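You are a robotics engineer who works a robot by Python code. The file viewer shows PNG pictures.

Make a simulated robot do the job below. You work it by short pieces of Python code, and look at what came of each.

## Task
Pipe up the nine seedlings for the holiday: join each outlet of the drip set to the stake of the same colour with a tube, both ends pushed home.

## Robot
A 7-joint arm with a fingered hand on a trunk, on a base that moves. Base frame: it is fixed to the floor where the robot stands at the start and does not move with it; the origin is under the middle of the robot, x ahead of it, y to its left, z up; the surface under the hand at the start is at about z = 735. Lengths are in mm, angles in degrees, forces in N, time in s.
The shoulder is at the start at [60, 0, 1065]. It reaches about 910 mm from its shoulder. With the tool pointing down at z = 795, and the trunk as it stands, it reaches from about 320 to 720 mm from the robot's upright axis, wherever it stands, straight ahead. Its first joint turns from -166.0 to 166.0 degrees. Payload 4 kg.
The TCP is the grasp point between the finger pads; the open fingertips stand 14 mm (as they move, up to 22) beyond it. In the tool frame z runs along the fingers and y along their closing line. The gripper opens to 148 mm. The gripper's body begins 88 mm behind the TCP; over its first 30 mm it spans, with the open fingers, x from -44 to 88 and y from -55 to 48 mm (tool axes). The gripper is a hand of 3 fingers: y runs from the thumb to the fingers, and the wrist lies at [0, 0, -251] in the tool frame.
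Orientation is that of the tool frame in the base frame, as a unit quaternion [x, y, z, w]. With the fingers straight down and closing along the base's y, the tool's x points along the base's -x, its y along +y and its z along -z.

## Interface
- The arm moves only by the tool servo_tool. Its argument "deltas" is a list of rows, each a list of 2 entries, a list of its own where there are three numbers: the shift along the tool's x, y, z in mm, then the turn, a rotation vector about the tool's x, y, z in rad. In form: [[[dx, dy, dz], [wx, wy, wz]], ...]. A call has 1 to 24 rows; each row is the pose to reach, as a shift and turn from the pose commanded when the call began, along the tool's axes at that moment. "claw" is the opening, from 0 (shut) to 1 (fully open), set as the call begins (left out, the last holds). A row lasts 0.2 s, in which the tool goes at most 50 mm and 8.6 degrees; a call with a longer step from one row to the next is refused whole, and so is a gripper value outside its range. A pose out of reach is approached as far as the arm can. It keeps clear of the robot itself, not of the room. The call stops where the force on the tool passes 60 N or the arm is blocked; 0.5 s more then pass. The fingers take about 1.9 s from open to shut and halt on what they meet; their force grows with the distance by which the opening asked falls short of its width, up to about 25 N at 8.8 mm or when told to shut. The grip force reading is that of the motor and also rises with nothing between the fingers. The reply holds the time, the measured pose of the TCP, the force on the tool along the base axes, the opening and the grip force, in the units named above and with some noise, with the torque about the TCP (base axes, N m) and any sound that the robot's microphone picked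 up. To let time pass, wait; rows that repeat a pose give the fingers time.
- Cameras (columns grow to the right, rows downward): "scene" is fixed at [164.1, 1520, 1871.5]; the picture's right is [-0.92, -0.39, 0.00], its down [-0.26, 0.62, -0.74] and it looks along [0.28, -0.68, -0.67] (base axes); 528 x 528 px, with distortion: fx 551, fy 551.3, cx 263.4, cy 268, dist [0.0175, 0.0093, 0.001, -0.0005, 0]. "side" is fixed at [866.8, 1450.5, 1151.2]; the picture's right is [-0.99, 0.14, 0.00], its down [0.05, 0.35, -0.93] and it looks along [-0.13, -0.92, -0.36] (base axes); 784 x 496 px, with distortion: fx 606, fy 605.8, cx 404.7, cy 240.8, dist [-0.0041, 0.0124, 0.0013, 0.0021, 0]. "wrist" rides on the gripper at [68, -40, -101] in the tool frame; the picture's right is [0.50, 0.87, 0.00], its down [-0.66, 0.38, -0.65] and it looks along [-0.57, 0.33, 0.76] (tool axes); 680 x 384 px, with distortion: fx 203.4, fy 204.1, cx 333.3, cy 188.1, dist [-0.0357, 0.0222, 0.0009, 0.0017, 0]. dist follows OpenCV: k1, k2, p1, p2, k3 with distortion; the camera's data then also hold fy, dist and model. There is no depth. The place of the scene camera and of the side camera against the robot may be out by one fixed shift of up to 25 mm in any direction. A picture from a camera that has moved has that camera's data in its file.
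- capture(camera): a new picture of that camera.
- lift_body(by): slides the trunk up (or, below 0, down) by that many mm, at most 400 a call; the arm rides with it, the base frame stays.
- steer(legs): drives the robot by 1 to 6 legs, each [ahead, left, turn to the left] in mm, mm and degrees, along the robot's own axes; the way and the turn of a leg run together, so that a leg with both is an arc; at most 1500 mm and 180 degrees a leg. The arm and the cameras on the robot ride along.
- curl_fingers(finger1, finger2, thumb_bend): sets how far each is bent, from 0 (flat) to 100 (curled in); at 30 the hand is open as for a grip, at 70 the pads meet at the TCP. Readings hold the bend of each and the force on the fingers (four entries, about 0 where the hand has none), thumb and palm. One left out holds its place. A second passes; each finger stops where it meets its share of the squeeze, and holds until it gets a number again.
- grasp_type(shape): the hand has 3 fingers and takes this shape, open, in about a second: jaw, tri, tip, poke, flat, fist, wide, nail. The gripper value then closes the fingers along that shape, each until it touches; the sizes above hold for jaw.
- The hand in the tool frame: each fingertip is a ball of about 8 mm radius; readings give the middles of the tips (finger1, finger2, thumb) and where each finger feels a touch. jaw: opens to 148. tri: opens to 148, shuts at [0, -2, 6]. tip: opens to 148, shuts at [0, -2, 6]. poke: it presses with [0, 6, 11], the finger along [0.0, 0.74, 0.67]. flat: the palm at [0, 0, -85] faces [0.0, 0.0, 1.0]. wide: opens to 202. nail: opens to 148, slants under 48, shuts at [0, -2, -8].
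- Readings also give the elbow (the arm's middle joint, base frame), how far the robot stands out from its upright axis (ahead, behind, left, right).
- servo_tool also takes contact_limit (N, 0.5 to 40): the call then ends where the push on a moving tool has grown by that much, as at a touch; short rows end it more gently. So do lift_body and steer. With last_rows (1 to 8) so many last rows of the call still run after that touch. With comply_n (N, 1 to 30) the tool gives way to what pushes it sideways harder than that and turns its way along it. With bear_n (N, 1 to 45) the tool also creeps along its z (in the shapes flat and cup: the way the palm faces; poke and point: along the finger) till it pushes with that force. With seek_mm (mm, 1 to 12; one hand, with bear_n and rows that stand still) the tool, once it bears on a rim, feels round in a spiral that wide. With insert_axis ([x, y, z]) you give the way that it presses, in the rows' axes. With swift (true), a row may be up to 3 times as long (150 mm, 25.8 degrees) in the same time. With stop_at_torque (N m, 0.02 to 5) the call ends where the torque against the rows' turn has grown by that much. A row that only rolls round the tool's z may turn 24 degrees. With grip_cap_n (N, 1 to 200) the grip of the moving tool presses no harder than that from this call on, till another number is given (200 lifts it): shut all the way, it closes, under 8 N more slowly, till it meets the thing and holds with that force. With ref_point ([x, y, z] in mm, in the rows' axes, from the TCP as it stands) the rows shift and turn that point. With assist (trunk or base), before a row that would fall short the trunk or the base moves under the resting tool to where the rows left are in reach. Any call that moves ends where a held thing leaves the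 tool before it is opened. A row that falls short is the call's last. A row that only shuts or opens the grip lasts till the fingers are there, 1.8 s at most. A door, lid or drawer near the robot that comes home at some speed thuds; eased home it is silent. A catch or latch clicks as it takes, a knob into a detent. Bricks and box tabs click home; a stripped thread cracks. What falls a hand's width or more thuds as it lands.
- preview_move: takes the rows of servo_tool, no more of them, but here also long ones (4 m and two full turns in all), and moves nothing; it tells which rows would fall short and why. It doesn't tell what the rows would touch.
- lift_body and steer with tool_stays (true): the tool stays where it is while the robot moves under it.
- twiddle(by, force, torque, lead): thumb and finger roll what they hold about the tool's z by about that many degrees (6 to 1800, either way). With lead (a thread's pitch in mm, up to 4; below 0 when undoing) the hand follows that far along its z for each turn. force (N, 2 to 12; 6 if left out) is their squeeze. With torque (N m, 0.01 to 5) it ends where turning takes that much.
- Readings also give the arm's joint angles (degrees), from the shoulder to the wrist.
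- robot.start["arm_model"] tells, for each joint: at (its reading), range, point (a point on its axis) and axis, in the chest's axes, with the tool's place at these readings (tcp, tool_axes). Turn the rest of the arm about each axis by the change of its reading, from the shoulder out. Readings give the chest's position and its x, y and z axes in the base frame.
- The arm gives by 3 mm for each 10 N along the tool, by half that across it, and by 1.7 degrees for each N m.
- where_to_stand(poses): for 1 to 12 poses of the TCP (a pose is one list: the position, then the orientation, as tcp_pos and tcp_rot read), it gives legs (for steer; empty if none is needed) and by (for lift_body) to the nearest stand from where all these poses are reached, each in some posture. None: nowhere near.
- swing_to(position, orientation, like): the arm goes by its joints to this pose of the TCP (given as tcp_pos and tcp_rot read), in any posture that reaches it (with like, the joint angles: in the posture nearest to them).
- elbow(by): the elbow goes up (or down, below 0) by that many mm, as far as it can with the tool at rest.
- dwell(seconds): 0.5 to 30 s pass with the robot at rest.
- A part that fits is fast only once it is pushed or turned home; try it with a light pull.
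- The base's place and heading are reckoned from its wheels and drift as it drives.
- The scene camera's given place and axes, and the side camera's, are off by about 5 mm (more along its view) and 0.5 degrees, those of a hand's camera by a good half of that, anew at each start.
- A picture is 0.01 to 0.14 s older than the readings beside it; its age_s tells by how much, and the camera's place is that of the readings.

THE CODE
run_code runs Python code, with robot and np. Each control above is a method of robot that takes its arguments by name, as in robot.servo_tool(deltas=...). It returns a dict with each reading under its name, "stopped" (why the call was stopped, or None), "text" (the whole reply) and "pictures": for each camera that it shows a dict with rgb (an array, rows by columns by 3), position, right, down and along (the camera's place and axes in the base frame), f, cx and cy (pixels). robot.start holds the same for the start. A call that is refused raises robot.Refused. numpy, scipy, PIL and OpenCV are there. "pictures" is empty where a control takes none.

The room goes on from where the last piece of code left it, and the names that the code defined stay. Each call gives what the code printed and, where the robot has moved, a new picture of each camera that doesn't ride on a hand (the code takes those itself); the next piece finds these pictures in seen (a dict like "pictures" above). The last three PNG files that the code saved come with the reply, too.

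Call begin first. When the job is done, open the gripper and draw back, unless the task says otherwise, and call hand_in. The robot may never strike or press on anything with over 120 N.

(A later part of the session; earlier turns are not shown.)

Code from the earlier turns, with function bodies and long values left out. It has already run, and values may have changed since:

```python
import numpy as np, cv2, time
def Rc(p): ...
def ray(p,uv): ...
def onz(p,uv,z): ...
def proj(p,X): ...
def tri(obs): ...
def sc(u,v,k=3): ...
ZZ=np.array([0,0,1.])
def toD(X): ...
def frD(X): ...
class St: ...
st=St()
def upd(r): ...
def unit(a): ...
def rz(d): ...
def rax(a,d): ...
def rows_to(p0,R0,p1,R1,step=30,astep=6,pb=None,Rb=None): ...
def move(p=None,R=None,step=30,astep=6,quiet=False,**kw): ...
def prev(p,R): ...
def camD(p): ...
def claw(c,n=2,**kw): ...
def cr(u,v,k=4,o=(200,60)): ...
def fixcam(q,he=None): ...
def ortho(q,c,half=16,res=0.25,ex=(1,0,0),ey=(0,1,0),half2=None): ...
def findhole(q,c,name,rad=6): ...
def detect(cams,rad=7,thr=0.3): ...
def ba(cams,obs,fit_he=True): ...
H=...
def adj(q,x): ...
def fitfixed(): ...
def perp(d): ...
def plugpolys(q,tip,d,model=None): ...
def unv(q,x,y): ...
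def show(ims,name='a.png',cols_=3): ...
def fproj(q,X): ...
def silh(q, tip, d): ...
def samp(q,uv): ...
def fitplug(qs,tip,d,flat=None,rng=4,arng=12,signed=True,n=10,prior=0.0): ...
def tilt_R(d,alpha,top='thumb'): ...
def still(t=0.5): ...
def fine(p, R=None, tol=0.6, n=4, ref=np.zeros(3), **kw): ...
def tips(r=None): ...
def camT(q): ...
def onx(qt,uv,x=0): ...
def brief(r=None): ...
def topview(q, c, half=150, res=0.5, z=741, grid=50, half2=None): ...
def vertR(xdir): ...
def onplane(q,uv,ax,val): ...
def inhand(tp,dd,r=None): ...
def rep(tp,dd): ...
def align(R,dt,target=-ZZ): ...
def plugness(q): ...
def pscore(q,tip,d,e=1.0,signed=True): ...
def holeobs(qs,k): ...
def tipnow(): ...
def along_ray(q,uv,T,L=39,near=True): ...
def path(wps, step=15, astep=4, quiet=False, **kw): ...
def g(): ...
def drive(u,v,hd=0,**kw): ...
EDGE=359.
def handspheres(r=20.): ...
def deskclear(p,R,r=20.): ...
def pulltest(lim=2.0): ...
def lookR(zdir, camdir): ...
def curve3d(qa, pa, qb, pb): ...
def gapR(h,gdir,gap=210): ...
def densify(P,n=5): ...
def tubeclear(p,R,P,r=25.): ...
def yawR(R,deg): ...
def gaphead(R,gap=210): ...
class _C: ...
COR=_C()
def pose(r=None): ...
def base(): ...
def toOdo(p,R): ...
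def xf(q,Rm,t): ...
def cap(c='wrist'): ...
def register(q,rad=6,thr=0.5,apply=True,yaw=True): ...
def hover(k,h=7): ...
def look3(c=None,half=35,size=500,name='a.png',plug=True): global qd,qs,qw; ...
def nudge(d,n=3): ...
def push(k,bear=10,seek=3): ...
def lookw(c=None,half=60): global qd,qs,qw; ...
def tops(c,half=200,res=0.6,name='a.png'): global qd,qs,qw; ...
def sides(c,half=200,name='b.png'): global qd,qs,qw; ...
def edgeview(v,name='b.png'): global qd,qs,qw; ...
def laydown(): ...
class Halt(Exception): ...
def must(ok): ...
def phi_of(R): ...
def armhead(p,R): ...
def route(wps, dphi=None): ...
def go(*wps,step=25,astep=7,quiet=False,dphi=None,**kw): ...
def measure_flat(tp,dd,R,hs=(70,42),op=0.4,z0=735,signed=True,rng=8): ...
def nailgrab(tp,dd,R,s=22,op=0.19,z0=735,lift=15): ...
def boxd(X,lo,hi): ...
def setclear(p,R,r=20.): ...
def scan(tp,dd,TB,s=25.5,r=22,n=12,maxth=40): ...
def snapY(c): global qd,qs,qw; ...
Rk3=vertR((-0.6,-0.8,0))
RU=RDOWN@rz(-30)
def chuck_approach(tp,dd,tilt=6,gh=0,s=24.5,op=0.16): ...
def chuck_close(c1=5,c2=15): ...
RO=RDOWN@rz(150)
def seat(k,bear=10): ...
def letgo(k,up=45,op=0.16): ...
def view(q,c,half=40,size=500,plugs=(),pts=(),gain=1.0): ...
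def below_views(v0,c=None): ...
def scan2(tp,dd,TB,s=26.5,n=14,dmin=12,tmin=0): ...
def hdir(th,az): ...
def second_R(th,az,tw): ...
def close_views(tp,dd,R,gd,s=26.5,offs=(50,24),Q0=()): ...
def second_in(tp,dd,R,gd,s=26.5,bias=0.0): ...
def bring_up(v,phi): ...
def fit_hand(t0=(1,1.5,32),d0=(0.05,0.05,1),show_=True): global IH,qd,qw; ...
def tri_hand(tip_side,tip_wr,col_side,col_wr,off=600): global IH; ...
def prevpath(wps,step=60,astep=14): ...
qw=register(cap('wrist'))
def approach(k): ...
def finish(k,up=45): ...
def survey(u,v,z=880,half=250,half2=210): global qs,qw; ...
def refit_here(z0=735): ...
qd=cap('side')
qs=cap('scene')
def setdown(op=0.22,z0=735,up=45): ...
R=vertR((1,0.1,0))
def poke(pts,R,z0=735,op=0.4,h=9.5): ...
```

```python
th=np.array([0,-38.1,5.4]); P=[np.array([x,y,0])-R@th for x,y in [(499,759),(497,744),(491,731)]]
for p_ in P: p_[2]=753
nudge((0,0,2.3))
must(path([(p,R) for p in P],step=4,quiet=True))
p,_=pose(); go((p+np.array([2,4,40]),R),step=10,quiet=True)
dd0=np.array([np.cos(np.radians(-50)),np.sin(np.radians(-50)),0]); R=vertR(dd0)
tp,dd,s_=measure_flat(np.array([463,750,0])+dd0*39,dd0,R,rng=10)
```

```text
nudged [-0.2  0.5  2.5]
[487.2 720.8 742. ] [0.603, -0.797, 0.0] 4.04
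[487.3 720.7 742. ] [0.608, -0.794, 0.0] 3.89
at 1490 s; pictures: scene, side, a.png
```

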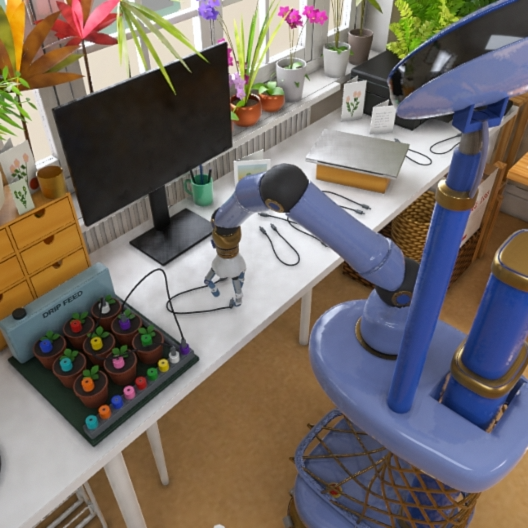

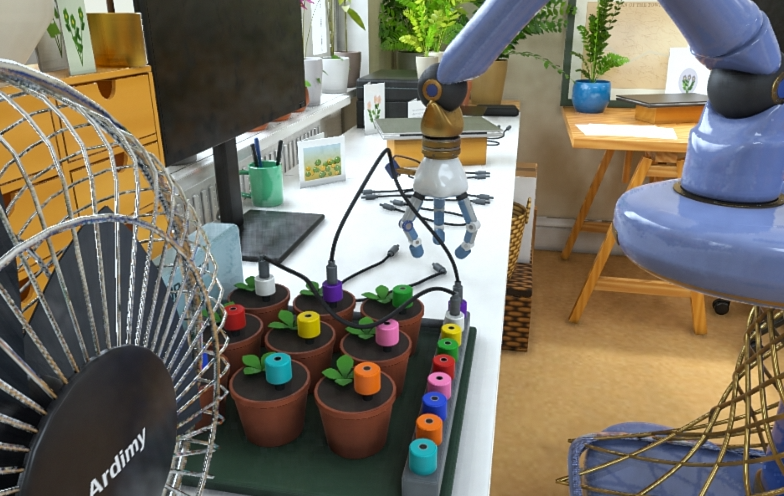

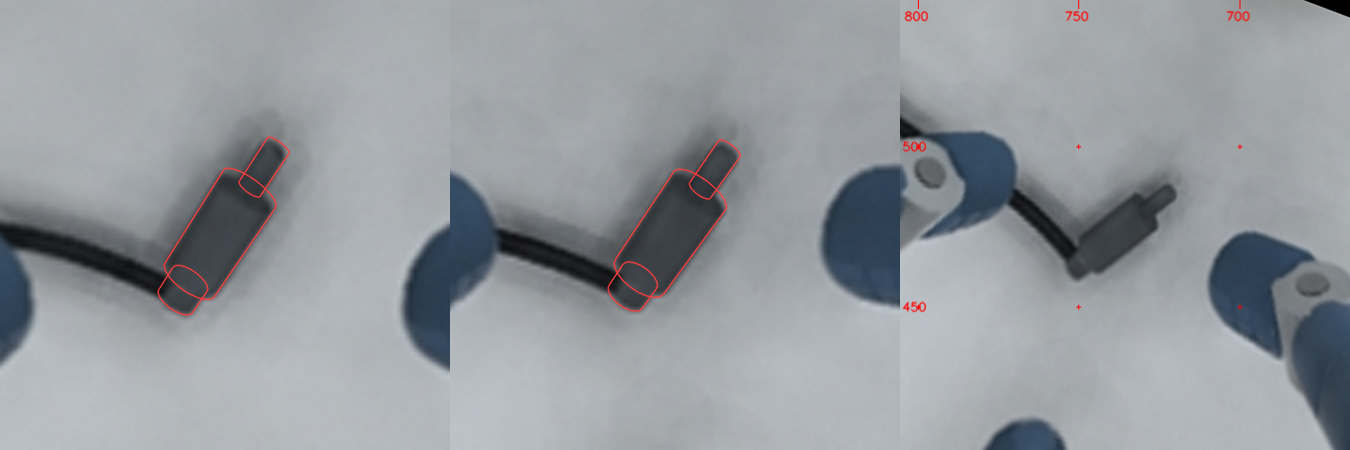

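```python
brief()
must(drive(-35,850,tool_stays=True))
R=vertR(dd)
tp,dd,s_=measure_flat(tp,dd,R,hs=(42,),rng=8); must(s_>2.5)
R=vertR(dd); must(nailgrab(tp,dd,R))
Rk4=vertR((np.cos(np.radians(-62)),np.sin(np.radians(-62)),0))
go(((420,760,748),Rk4),((360,790,746),Rk4),step=8); g(); still(0.5)
tops((460,780),160,0.52,'b.png')
```

```text
t 1489.6 p [473.5 739.8 784.6] F [-0.3 -0.1 -0.3] w 60.0 0.1 J [-38, 45, -34, 106, 37, 41, 123] []
base [-35.9 845.7   0.8] t 1494.4 p [474.9 735.6 783.6] F [-0.8  0.2  0.3] w 60.0 0.1 J [-10, 46, -34, 104, 36, 42, 98] []
[487.9 721.3 742. ] [0.604, -0.797, 0.0] 3.7
touch z -0.5 [None, None, [-0.1, -21.5, 0.5]]
w 14.8 [[11.4, 7.3, -9.3], [-11.2, 7.5, -9.1], [0.1, -16.4, -8.1]] [2.6, 5.0, 0.0, 0.0, 6.2, 0.0] [[10.0, 1.4, -7.6], [-8.0, 3.0, -8.0], [0.7, -11.3, -7.2]]
t 1512.6 p [360.8 790.6 747.6] F [ 0.1  0.6 -1.2] w 14.4 6.5 J [-14, 38, -28, 130, 48, 23, 98] ['touch: [[7.6, 1.3, -6.2], [-8.2, 2.6, -7.9], [0.9, -10.1, -6.8]]']
w 14.4 [[10.2, 7.2, -9.5], [-10.6, 7.5, -9.2], [0.1, -16.4, -8.1]] [2.6, 4.9] 5.7
at 1515 s; pictures: scene, side, a.png, b.png
```

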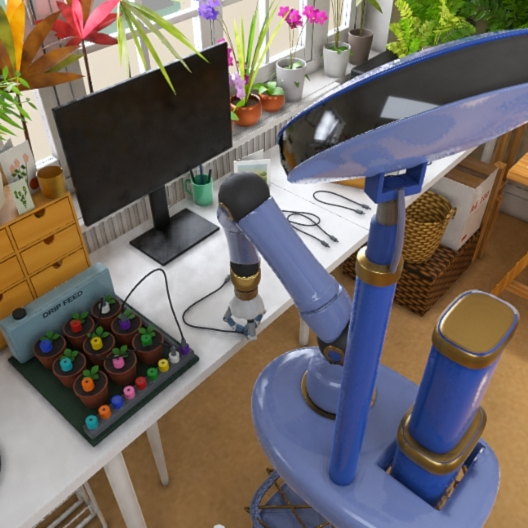

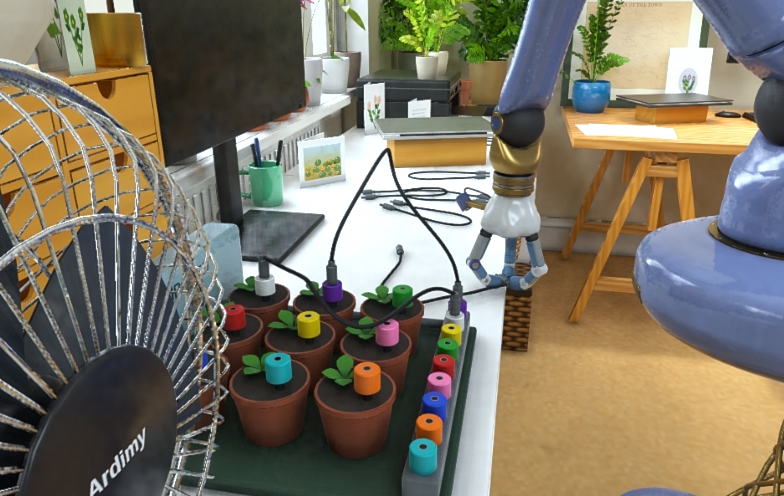

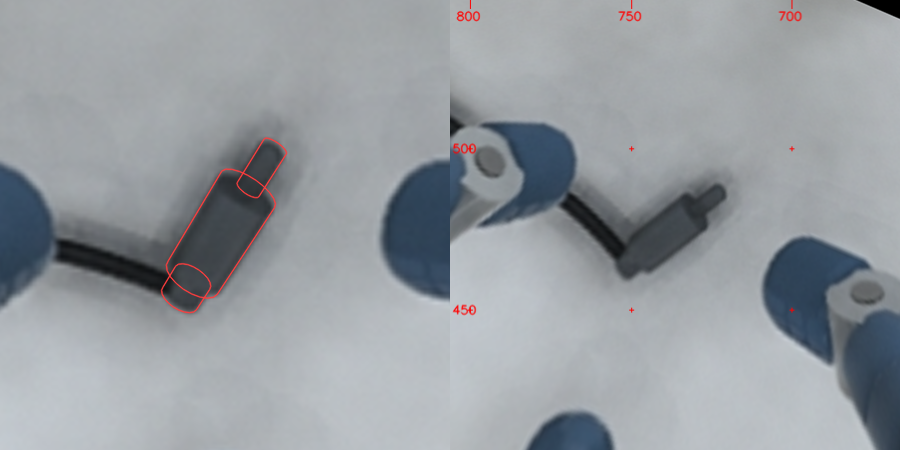

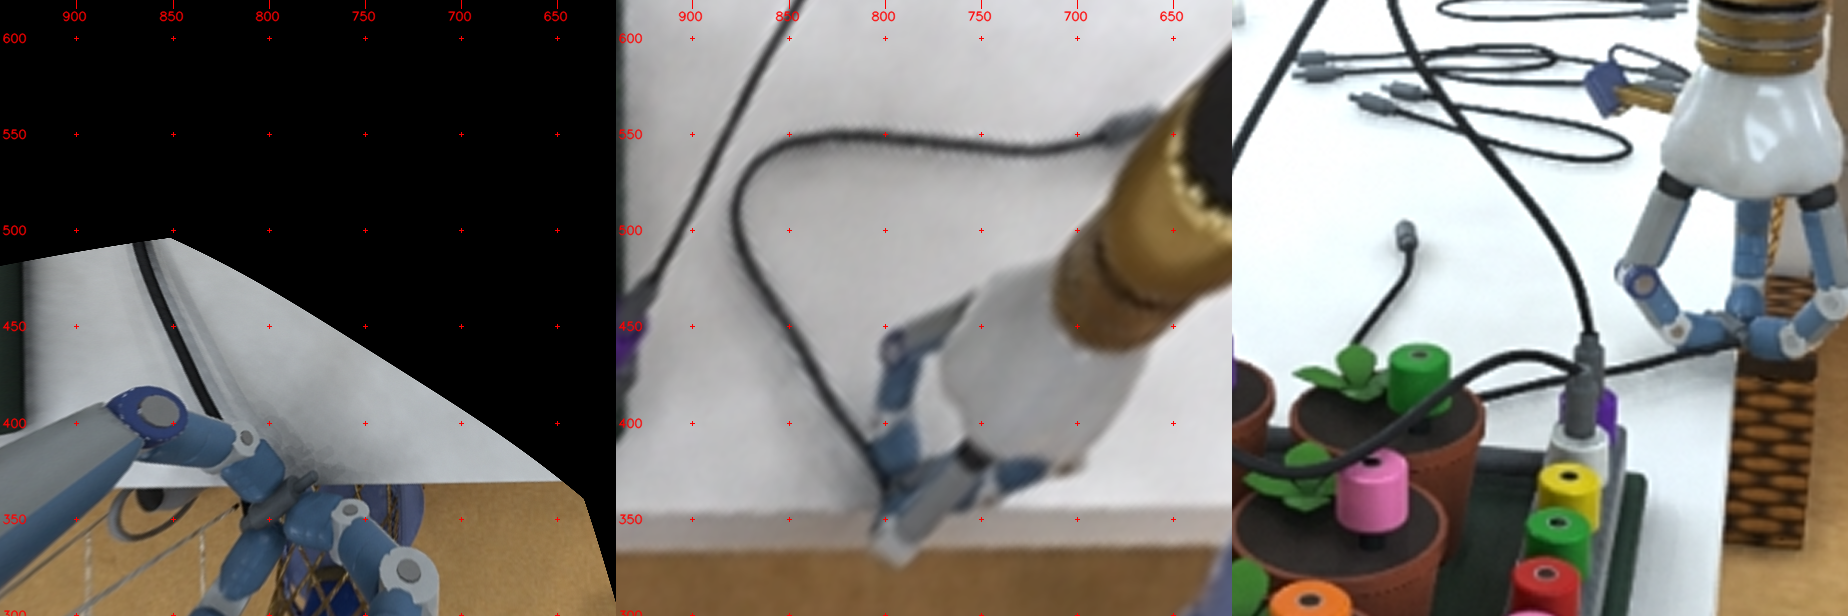

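```python
def edgereg(q,v0,half=130,apply=True,rng=22):
    inside=q['position'][0]>EDGE+5; z=735 if inside else 705
    im,P=ortho(q,[EDGE,v0,z],rng,0.25,ex=(1,0,0),ey=(0,1,0),half2=half)
    f=cv2.GaussianBlur(im.astype(np.float32),(0,0),1.5); br=(f[...,0]-f[...,2])/(f.mean(2)+10); L=f.mean(2)
    pts=[]
    for i in range(0,f.shape[0],8):
        row=br[i]; gr=row[:-8]-row[8:]; j=np.argmax(gr); 
        if j<12 or j>len(gr)-12: continue
        a,b=row[j-10:j].mean(),row[j+9:j+19].mean()
        if a>0.3 and -0.08<b<0.2 and L[i,j+9:j+19].mean()>80: 
            m=(a+b)/2; k=j-2+np.argmin(abs(row[j-2:j+10]-m)); pts.append(P[i,k,:2])
    pts=np.array(pts)
    if len(pts)<12: print('edge: too few',len(pts)); return
    A=np.c_[np.ones(len(pts)),pts[:,1]-v0]; w=np.ones(len(pts))
    for it in range(8):
        x=np.linalg.lstsq(A*w[:,None],pts[:,0]*w,rcond=None)[0]; w=1/np.maximum(1,abs(A@x-pts[:,0])/0.6)
    print('edge at %.1f slope %.2f deg, n=%d, inside %s, span %.0f'%(x[0],np.degrees(x[1]),len(pts),inside,np.ptp(pts[:,1])))
    if apply: COR.t=COR.t+np.array([EDGE-x[0],0,0])
    return x
edgereg(qw,790)
p,R=pose(); print(p)
def collar(): p,R=pose(); return p+R@np.array([-17,-3.5,-8.])
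def collar_to(cu,cv,R,z=744,step=6): 
    o=R@np.array([-17,-3.5,0.]); go(((cu-o[0],cv-o[1],z),R),step=step,quiet=True); print('collar',collar())
Rk5=vertR((np.cos(np.radians(-80)),np.sin(np.radians(-80)),0))
collar_to(308,825,Rk5); collar_to(319,825,Rk5); g(); still(0.5)
tops((440,790),160,0.52,'b.png')
```

```text
edge at 363.8 slope -1.01 deg, n=43, inside True, span 226
[355.2 788.5 747. ]
collar [309.5 826.4 751.5]
collar [318.3 824.  752.2]
w 14.4 [[10.2, 7.2, -9.5], [-10.6, 7.5, -9.2], [0.1, -16.4, -8.1]] [2.6, 4.7] 5.7
at 1522 s; pictures: scene, side, b.png
```

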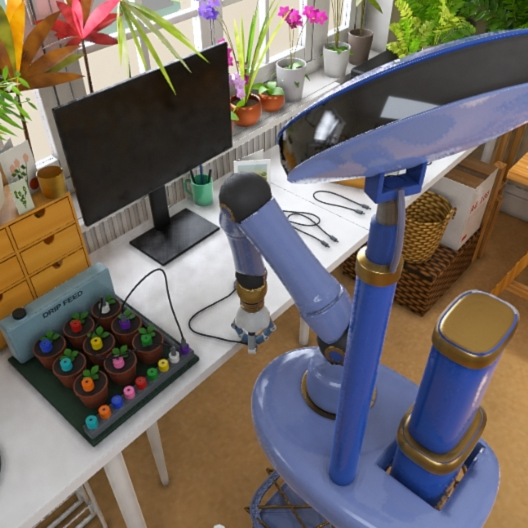

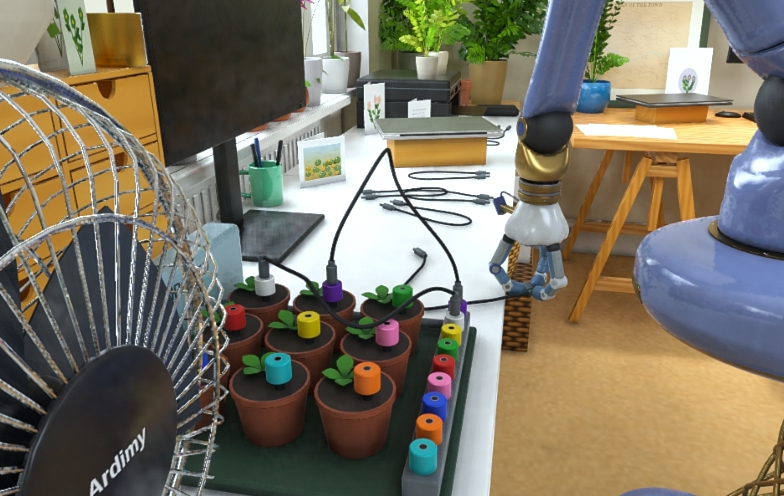

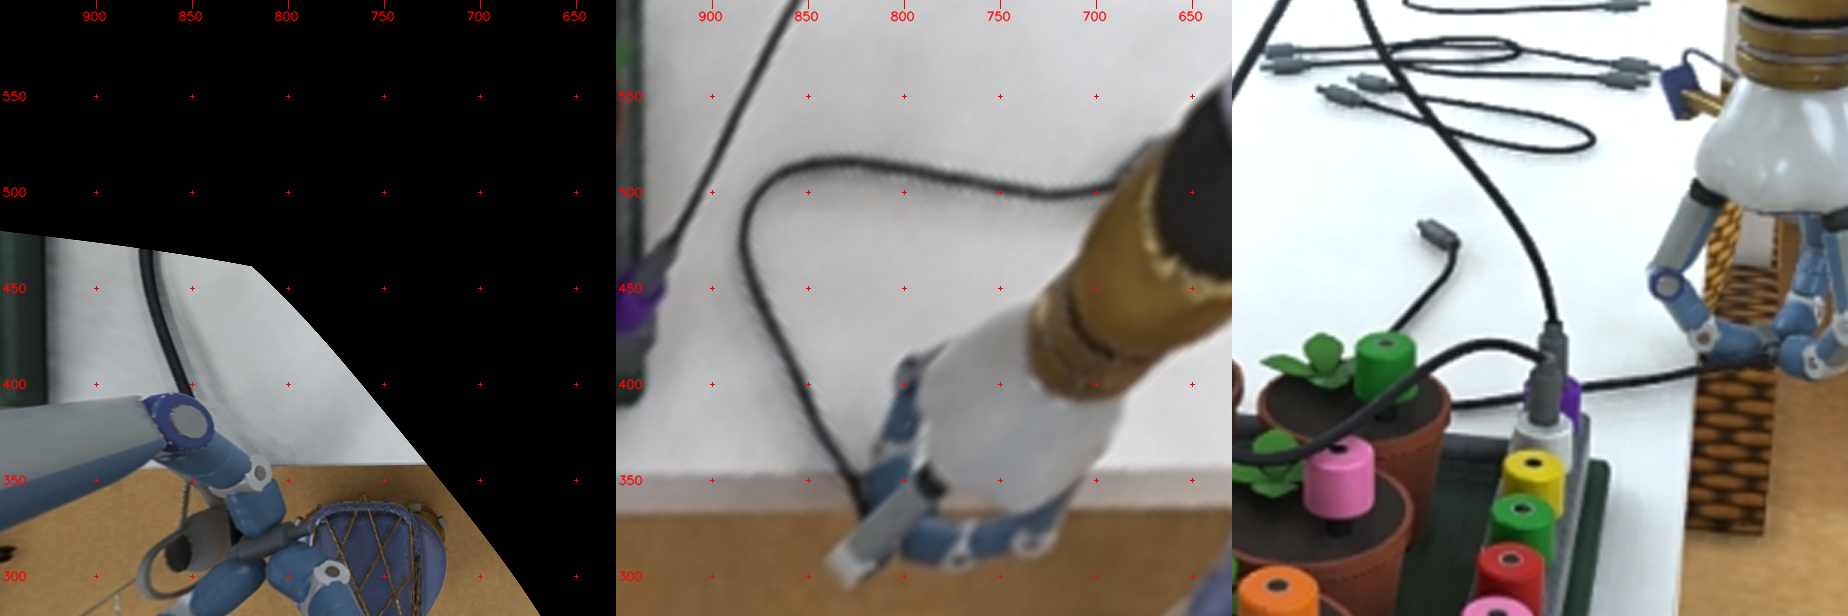

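```python
def release_edge():
    global qw,qd,qs
    c=collar(); c[2]=720
    claw(0.25,n=3,grip_cap_n=200); still(1.5)
    qd=cap('side'); qs=cap('scene'); qw=cap('wrist')
    show([view(qw,c,60,500),view(qd,c,70,500),view(qs,c+np.array([95,0,15]),170,500)],'b.png')
release_edge()
```

```text
at 1525 s; pictures: scene, side, b.png
```

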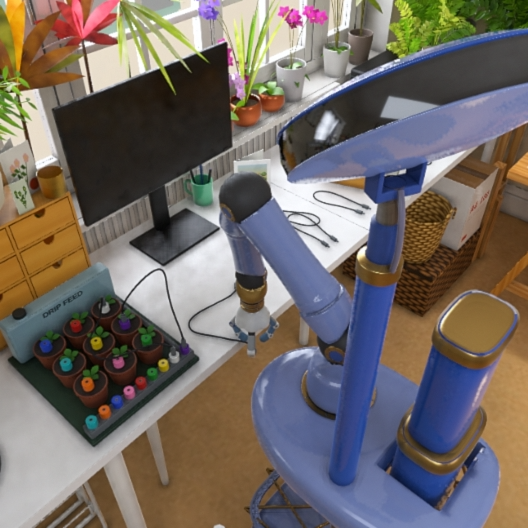

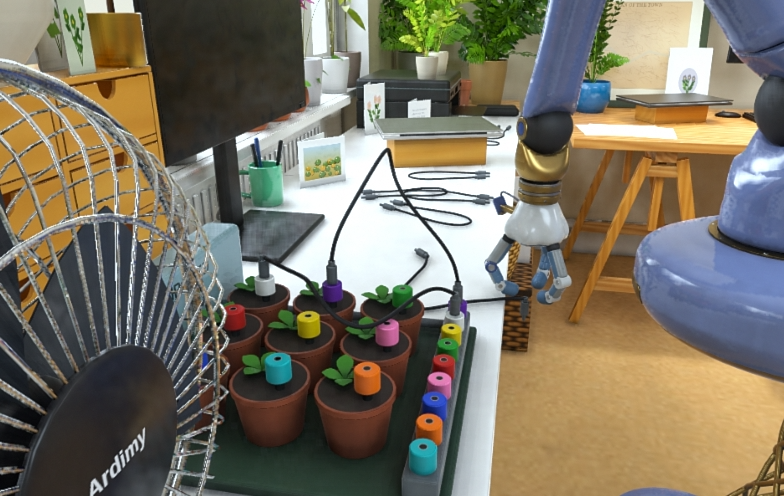

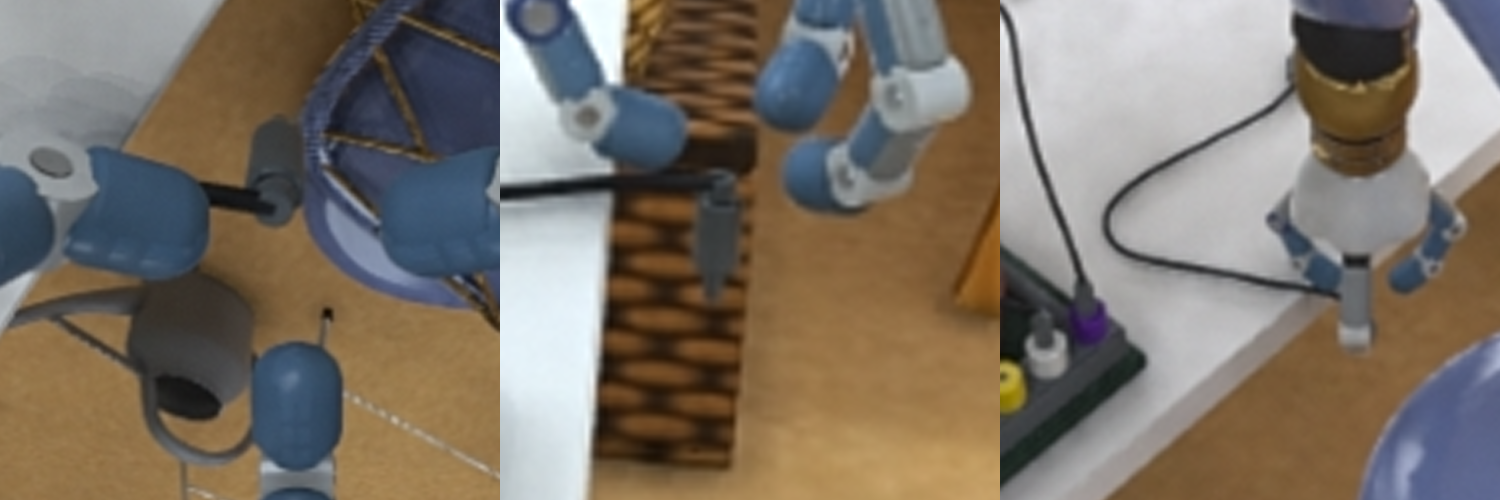

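```python
import time
Xc,e1=tri([(qw,unv(qw,275,205)),(qd,unv(qd,222,178))]); Xt,e2=tri([(qw,unv(qw,285,120)),(qd,unv(qd,213,298))])
print(Xc,Xt,e1,e2,np.linalg.norm(Xt-Xc))
dd=unit(Xt-Xc); tp=(Xt+Xc)/2+dd*19.3
tp,dd,s_=fitplug([qw,qd],tp,dd,signed=False,rng=2,arng=5,prior=0.1); print(tp,dd,s_)
show([view(q,tp-dd*19,45,450,plugs=[(tp,dd)],gain=1.3) for q in (qw,qd,qs)],'a.png'); brief(); print(pose())
```

```text
[326.5 803.6 731.8] [326.  802.9 693. ] [array([-0.9, -0.6]), array([ 0.5, -0.1])] [array([-1.1, -0.8]), array([ 0.7, -0.1])] 38.83575075742561
[326.8 802.  693.7] [ 0. -0. -1.] 1.5131128836985293
t 1525.2 p [317.8 806.5 744.3] F [-0.1  0.1  0.1] w 35.6 0.1 J [-16, 36, -27, 138, 58, 18, 108] []
(array([317.8, 806.5, 744.3]), array([[ 0.2, -1. , -0. ],
       [-1. , -0.2, -0. ],
       [ 0. ,  0. , -1. ]]))
at 1525 s; pictures: a.png
```

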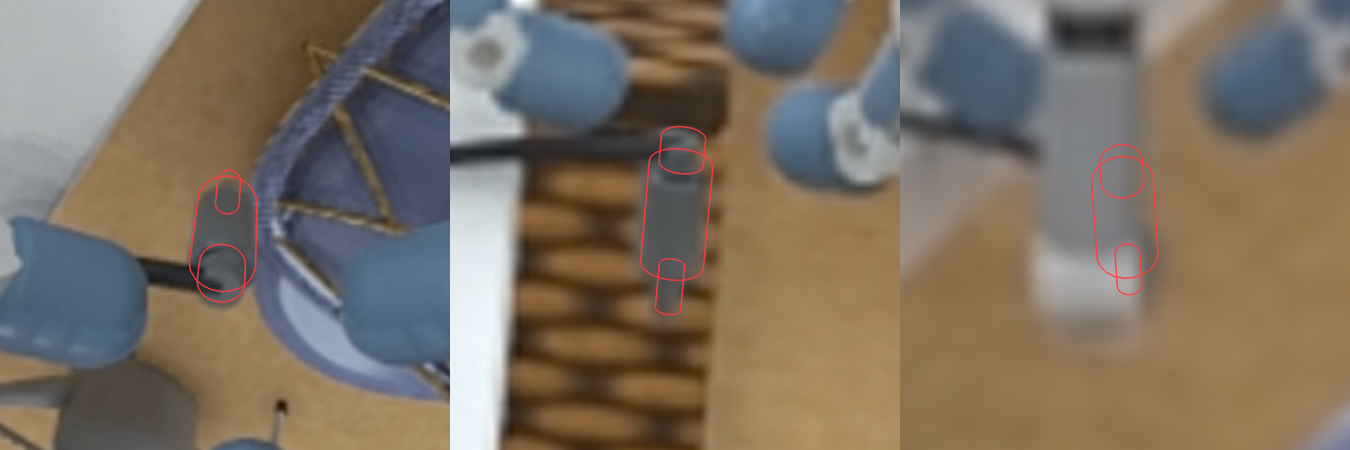

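```python
p,R=pose(); q0=qw
go((p+ZZ*45,R),step=10,quiet=True)
upd(robot.grasp_type(shape='jaw')); claw(0.3)
c=tp-dd*24.5
go((c+np.array([-8,0,75]),RU),step=20,astep=8); still(0.7)
q1=cap('wrist'); qd=cap('side')
t1,d1,s_=fitplug([q0,q1,qd],tp,dd,signed=False,rng=2,arng=4,prior=0.1); print(t1,d1,s_)
show([view(q,t1-d1*19,45,450,plugs=[(t1,d1)],gain=1.3) for q in (q0,q1,qd)],'a.png')
```

```text
t 1538.8 p [319.3 803.8 794.1] F [-1.   0.2 -0.3] w 43.5 0.1 J [38, 26, 32, 138, -35, 23, -96] []
[326.9 802.2 694.5] [ 0. -0. -1.] 1.4848868543976754
at 1540 s; pictures: scene, side, a.png
```

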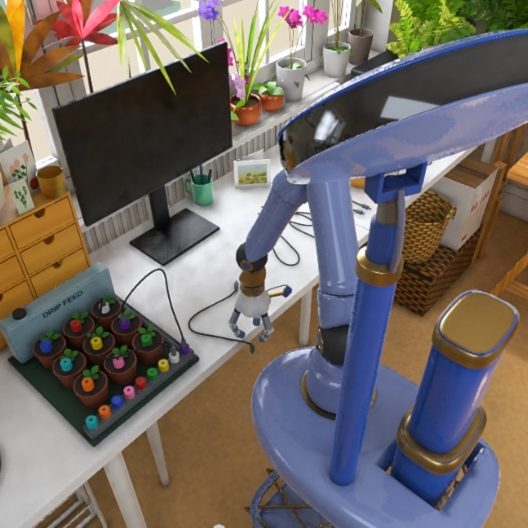

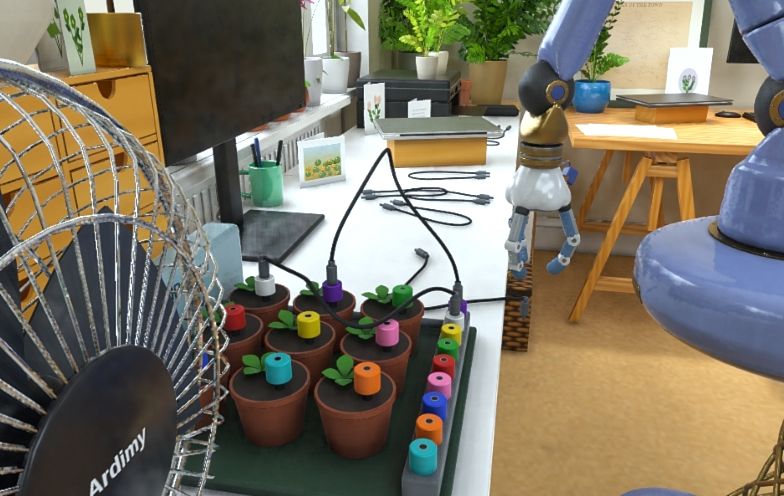

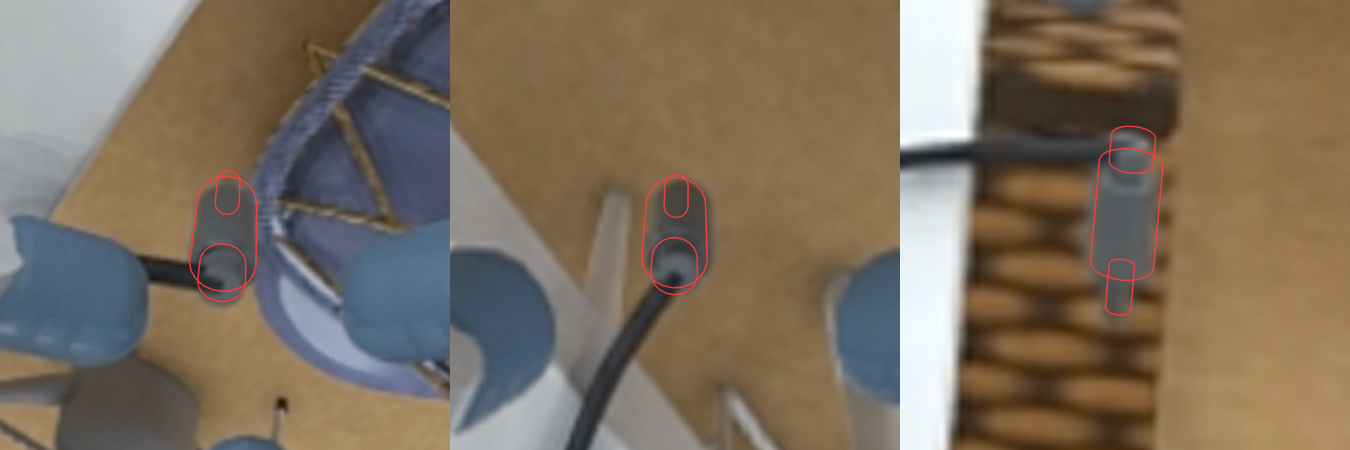

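```python
tp,dd=t1,d1; tp=tp-np.array([0,0,0.4])
Rg=chuck_approach(tp,dd,tilt=6,gh=10); still(0.5)
q1=cap('wrist'); qd=cap('side'); rep(tp,dd)
show([view(q,tp-dd*19,45,450,plugs=[(tp,dd)],gain=1.3) for q in (q1,qd)],'a.png')
```

```text
err [-0.7  0.7 -0. ]
tip in tool [ 2.3  2.2 30.3] dir [0.08, 0.05, 1.0] theta 6 axis at z=6: [0.2 0.9 6. ] s=24.4
at 1549 s; pictures: scene, side, a.png
```

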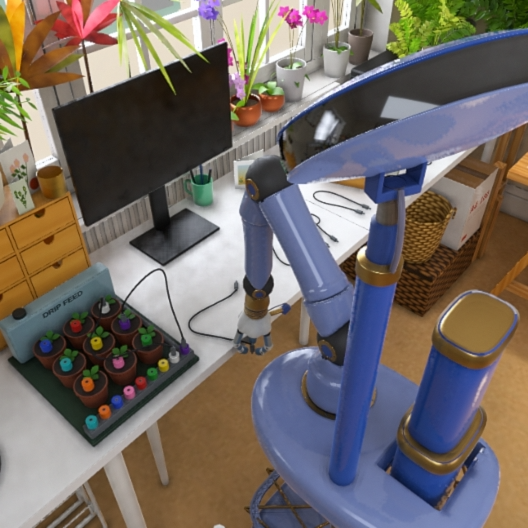

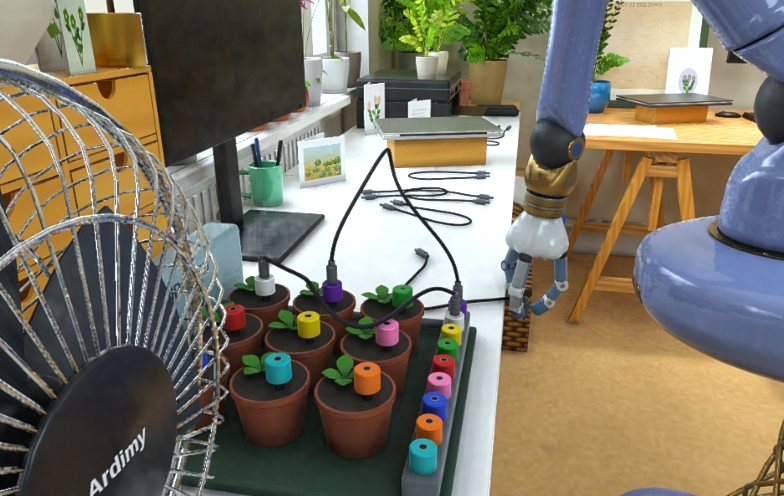

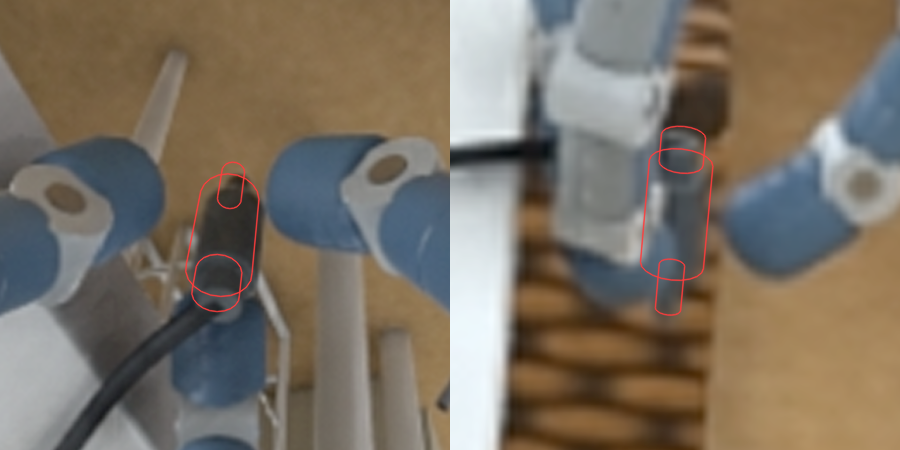

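```python
chuck_close(); IH=(np.array([0,0,29.5]),np.array([0,0,1.]))
p,R=pose(); go((p+ZZ*40,R),step=8,quiet=True); g()
fit_hand((0,0,29.5),(0,0,1))
```

```text
w 8.8 [[10.7, 5.4, 5.8], [-11.9, 5.7, 6.1], [-0.3, -12.0, 6.4]] [4.5, 4.8] 4.1
w 8.5 [[8.6, 4.6, 5.3], [-11.2, 5.9, 6.0], [0.1, -10.4, 5.0]] [12.9, 13.3] 12.1
[[4.0, 2.6, 6.3], [-7.2, 3.8, 5.7], [-1.2, -5.7, 5.1]]
w 8.5 [[8.6, 4.6, 5.3], [-11.2, 5.9, 6.0], [0.1, -10.4, 5.0]] [13.1, 14.2] 12.0
at 1554 s; pictures: scene, side, a.png
```

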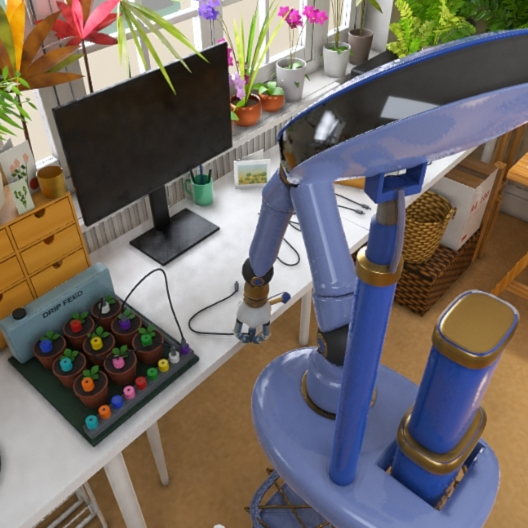

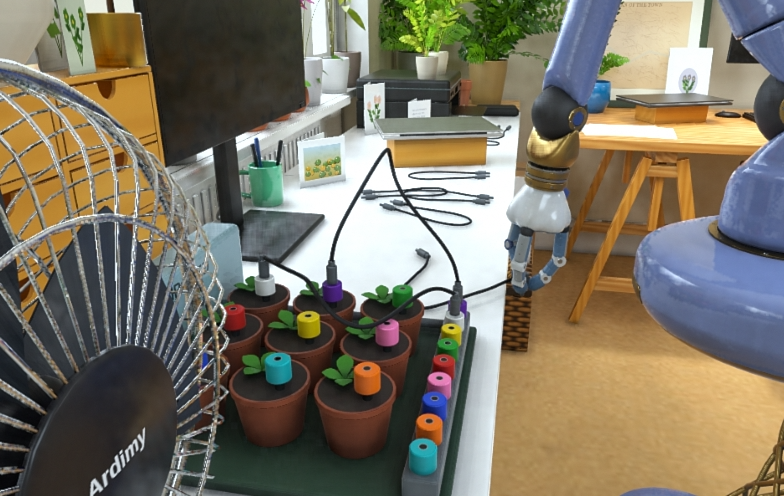

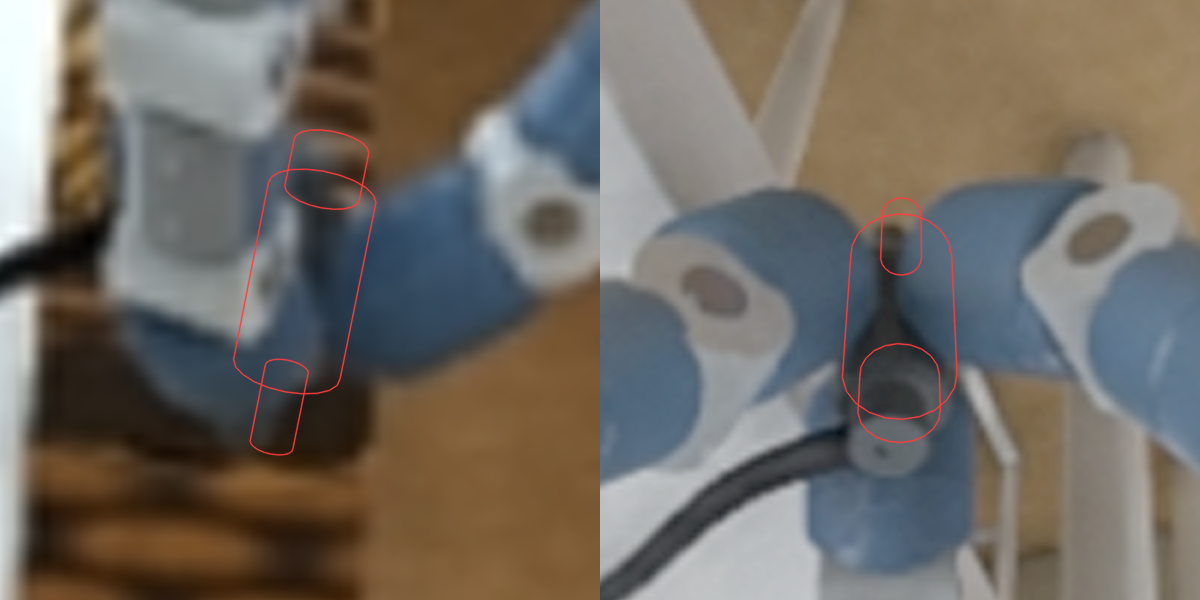

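```python
p,R=pose()
go(((345,790,950),RU),((345,780,1165),RU),step=18); still(0.5)
go(((290,790,1165),RU),step=12,quiet=True)
drive(-90,820); g()
p,R=pose(); go(((275,830,1120),RO),dphi=180,step=15,astep=7); g()
go(((290,900,930),RO),step=18); g()
fit_hand((0,0,29.5),(0,0,1))
```

```text
t 1558.7 p [ 345.4  779.1 1166.2] F [-0.3  0.1 -0.1] w 8.2 14.9 J [69, -7, 50, 94, 6, 90, -138] ['touch: [[3.6, 3.4, 6.2], [-7.2, 3.9, 6.8], [-0.6, -5.4, 5.0]]']
base [-88.  819.1   1.3] t 1562.6 p [ 239.2  765.  1162.9] F [ 0.1 -0.8 -0.2] w 8.2 13.9 J [69, -20, 40, 104, 13, 92, -149] ['touch: [[3.9, 3.8, 5.1], [-6.9, 4.8, 6.2], [-1.6, -5.7, 5.1]]']
w 8.2 [[9.8, 4.4, 4.6], [-10.6, 6.8, 6.4], [0.7, -9.6, 4.5]] [13.1, 15.2] 13.0
t 1569.2 p [ 274.6  829.2 1118.6] F [-0.3 -0.7  0.8] w 8.1 15.0 J [103, -48, 57, 108, 39, 101, 12] ['touch: [[3.4, 1.9, 5.6], [-7.1, 3.8, 6.2], [-1.3, -5.0, 5.2]]']
w 8.1 [[9.8, 4.4, 4.6], [-10.6, 6.8, 6.4], [0.7, -9.6, 4.5]] [13.1, 15.3] 12.8
t 1572.2 p [290.4 900.1 929.8] F [-0.5 -0.7 -0.5] w 8.1 15.0 J [98, -62, 78, 127, 60, 82, 14] ['touch: [[4.7, 2.1, 4.5], [-7.4, 3.0, 5.8], [-1.0, -5.5, 5.1]]']
w 8.1 [[8.3, 3.4, 5.1], [-10.6, 6.8, 6.4], [0.7, -9.6, 4.5]] [13.3, 15.2] 12.7
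at 1574 s; pictures: scene, side, a.png
```

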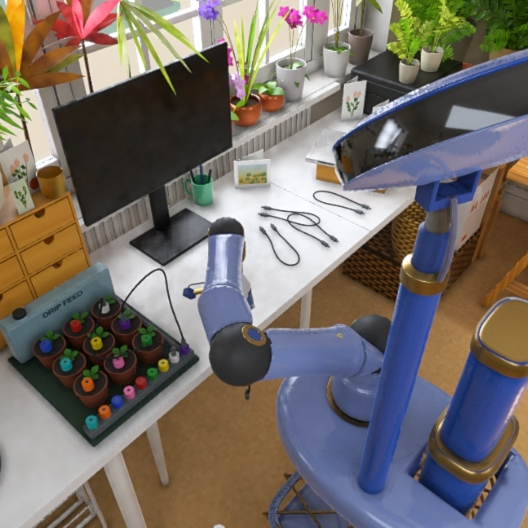

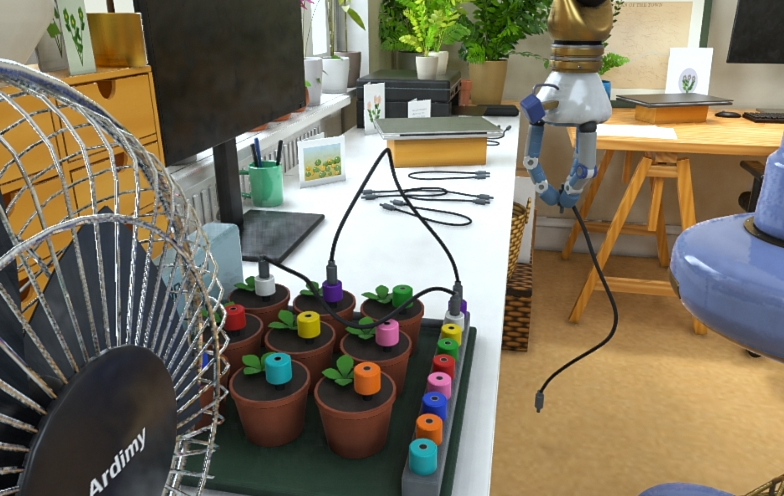

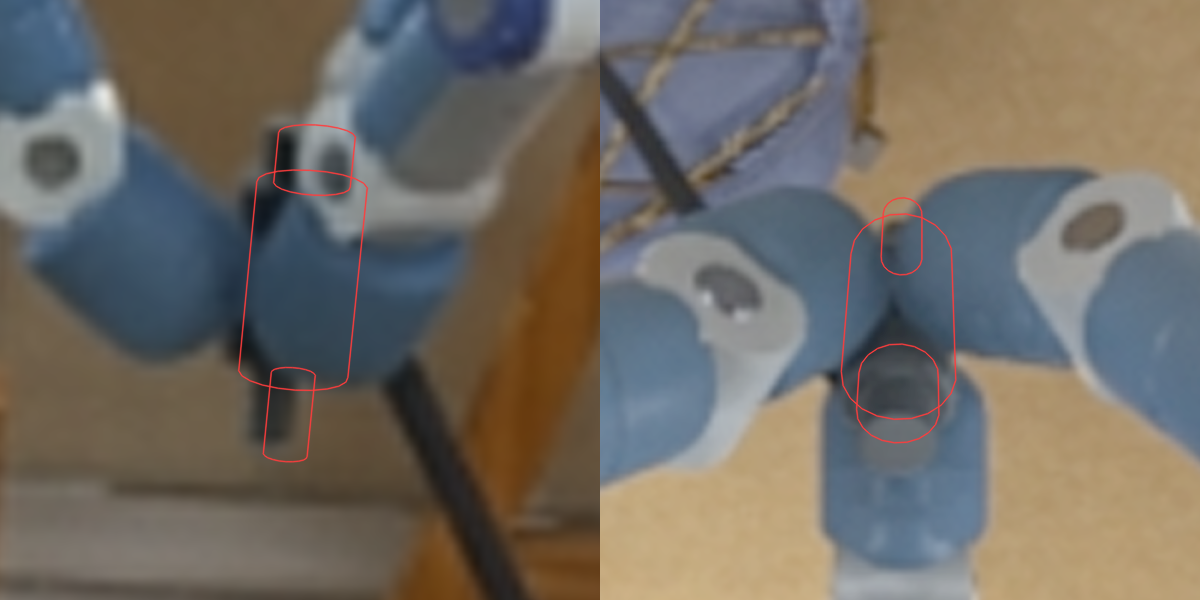

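```python
print(st.r['elbow'],toD(st.r['elbow']))
r=upd(robot.elbow(by=200)); brief(); print(toD(st.r['elbow']))
IH=(np.array([-0.8,0.3,27.3]),np.array([0,0,1.]))
k='o_green'
go(((310,H[k][1]-10,900),RO),(H[k]+ZZ*60-RO@IH[0],RO),step=15); still()
print(toD(st.r['elbow']))
q=register(cap('wrist'),rad=8); look3(H[k]+ZZ*30,half=60)
```

```text
[398.7, 1039.8, 1207.5] [  44.3 1112.7 1207.5]
t 1578.0 p [290.5 900.3 930.3] F [ 0.3 -0.2 -0.3] w 7.9 15.0 J [118, -9, 128, 127, 9, 48, 64] ['touch: [[3.6, 2.0, 5.3], [-6.6, 4.7, 5.8], [-1.2, -5.1, 5.0]]', 'out of reach, approached as far as the arm can: row 1']
[  31.1  875.5 1371. ]
t 1582.2 p [ 413.5 1065.3  882.4] F [ 0.1  0.3 -0.4] w 7.9 14.6 J [118, -47, 127, 91, 41, 63, 60] ['touch: [[4.1, 1.2, 4.7], [-7.2, 4.4, 6.1], [-1.1, -5.3, 4.5]]']
[ 114.9 1042.7 1256.2]
reg [('o_green', [3.0, -0.8]), ('o_red', [3.2, -0.8]), ('o_pink', [3.5, -0.8]), ('s_green', [2.8, -1.2])]
shift [ 3.2 -0.9] yaw -0.09 n 4
at 1585 s; pictures: scene, side, a.png
```

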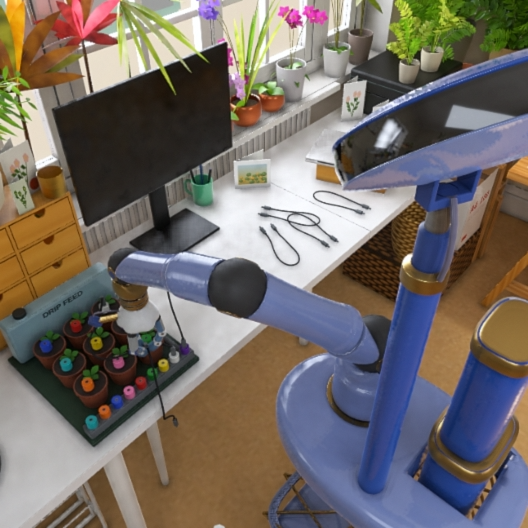

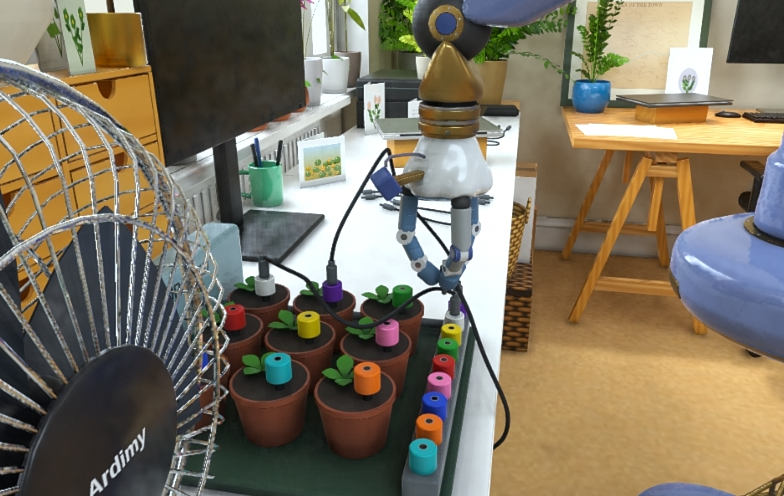

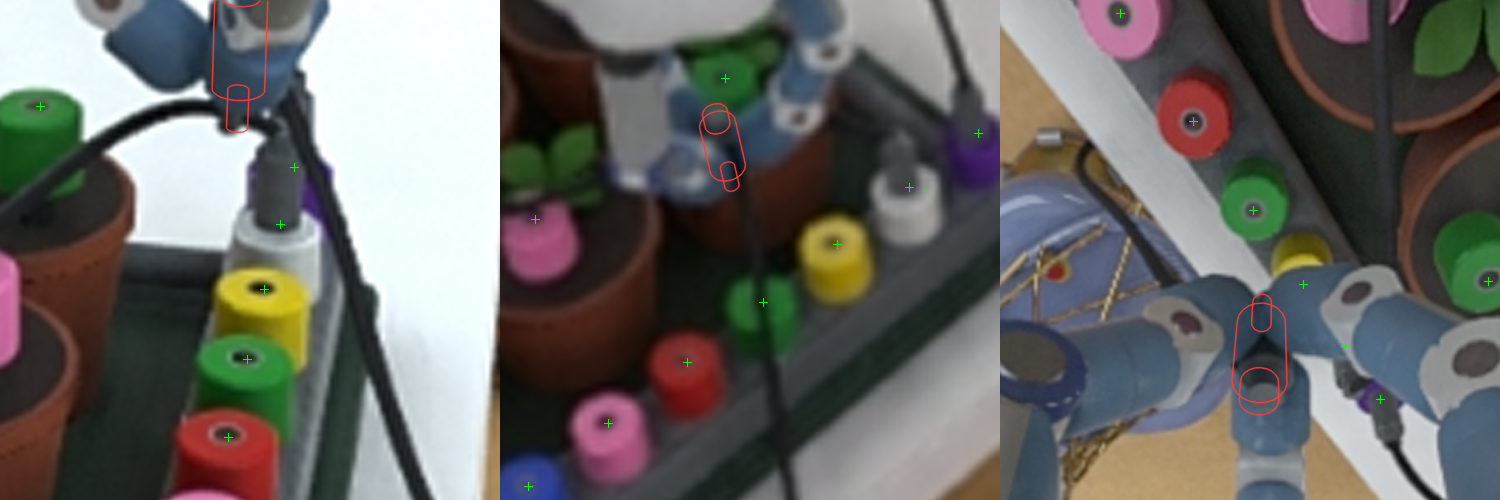

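```python
approach(k)
```

```text
reg [('o_green', [0.2, 1.0]), ('o_red', [0.2, 1.5]), ('o_pink', [0.5, 1.0])]
shift [0.3 1.2] yaw -0.02 n 3
hover err [-0.2 -0.5  0.8]
w 7.9 [[9.5, 2.1, 4.9], [-10.6, 6.8, 6.4], [0.7, -9.6, 4.5]] [12.8, 15.6] 12.7
at 1595 s; pictures: scene, side, a.png
```

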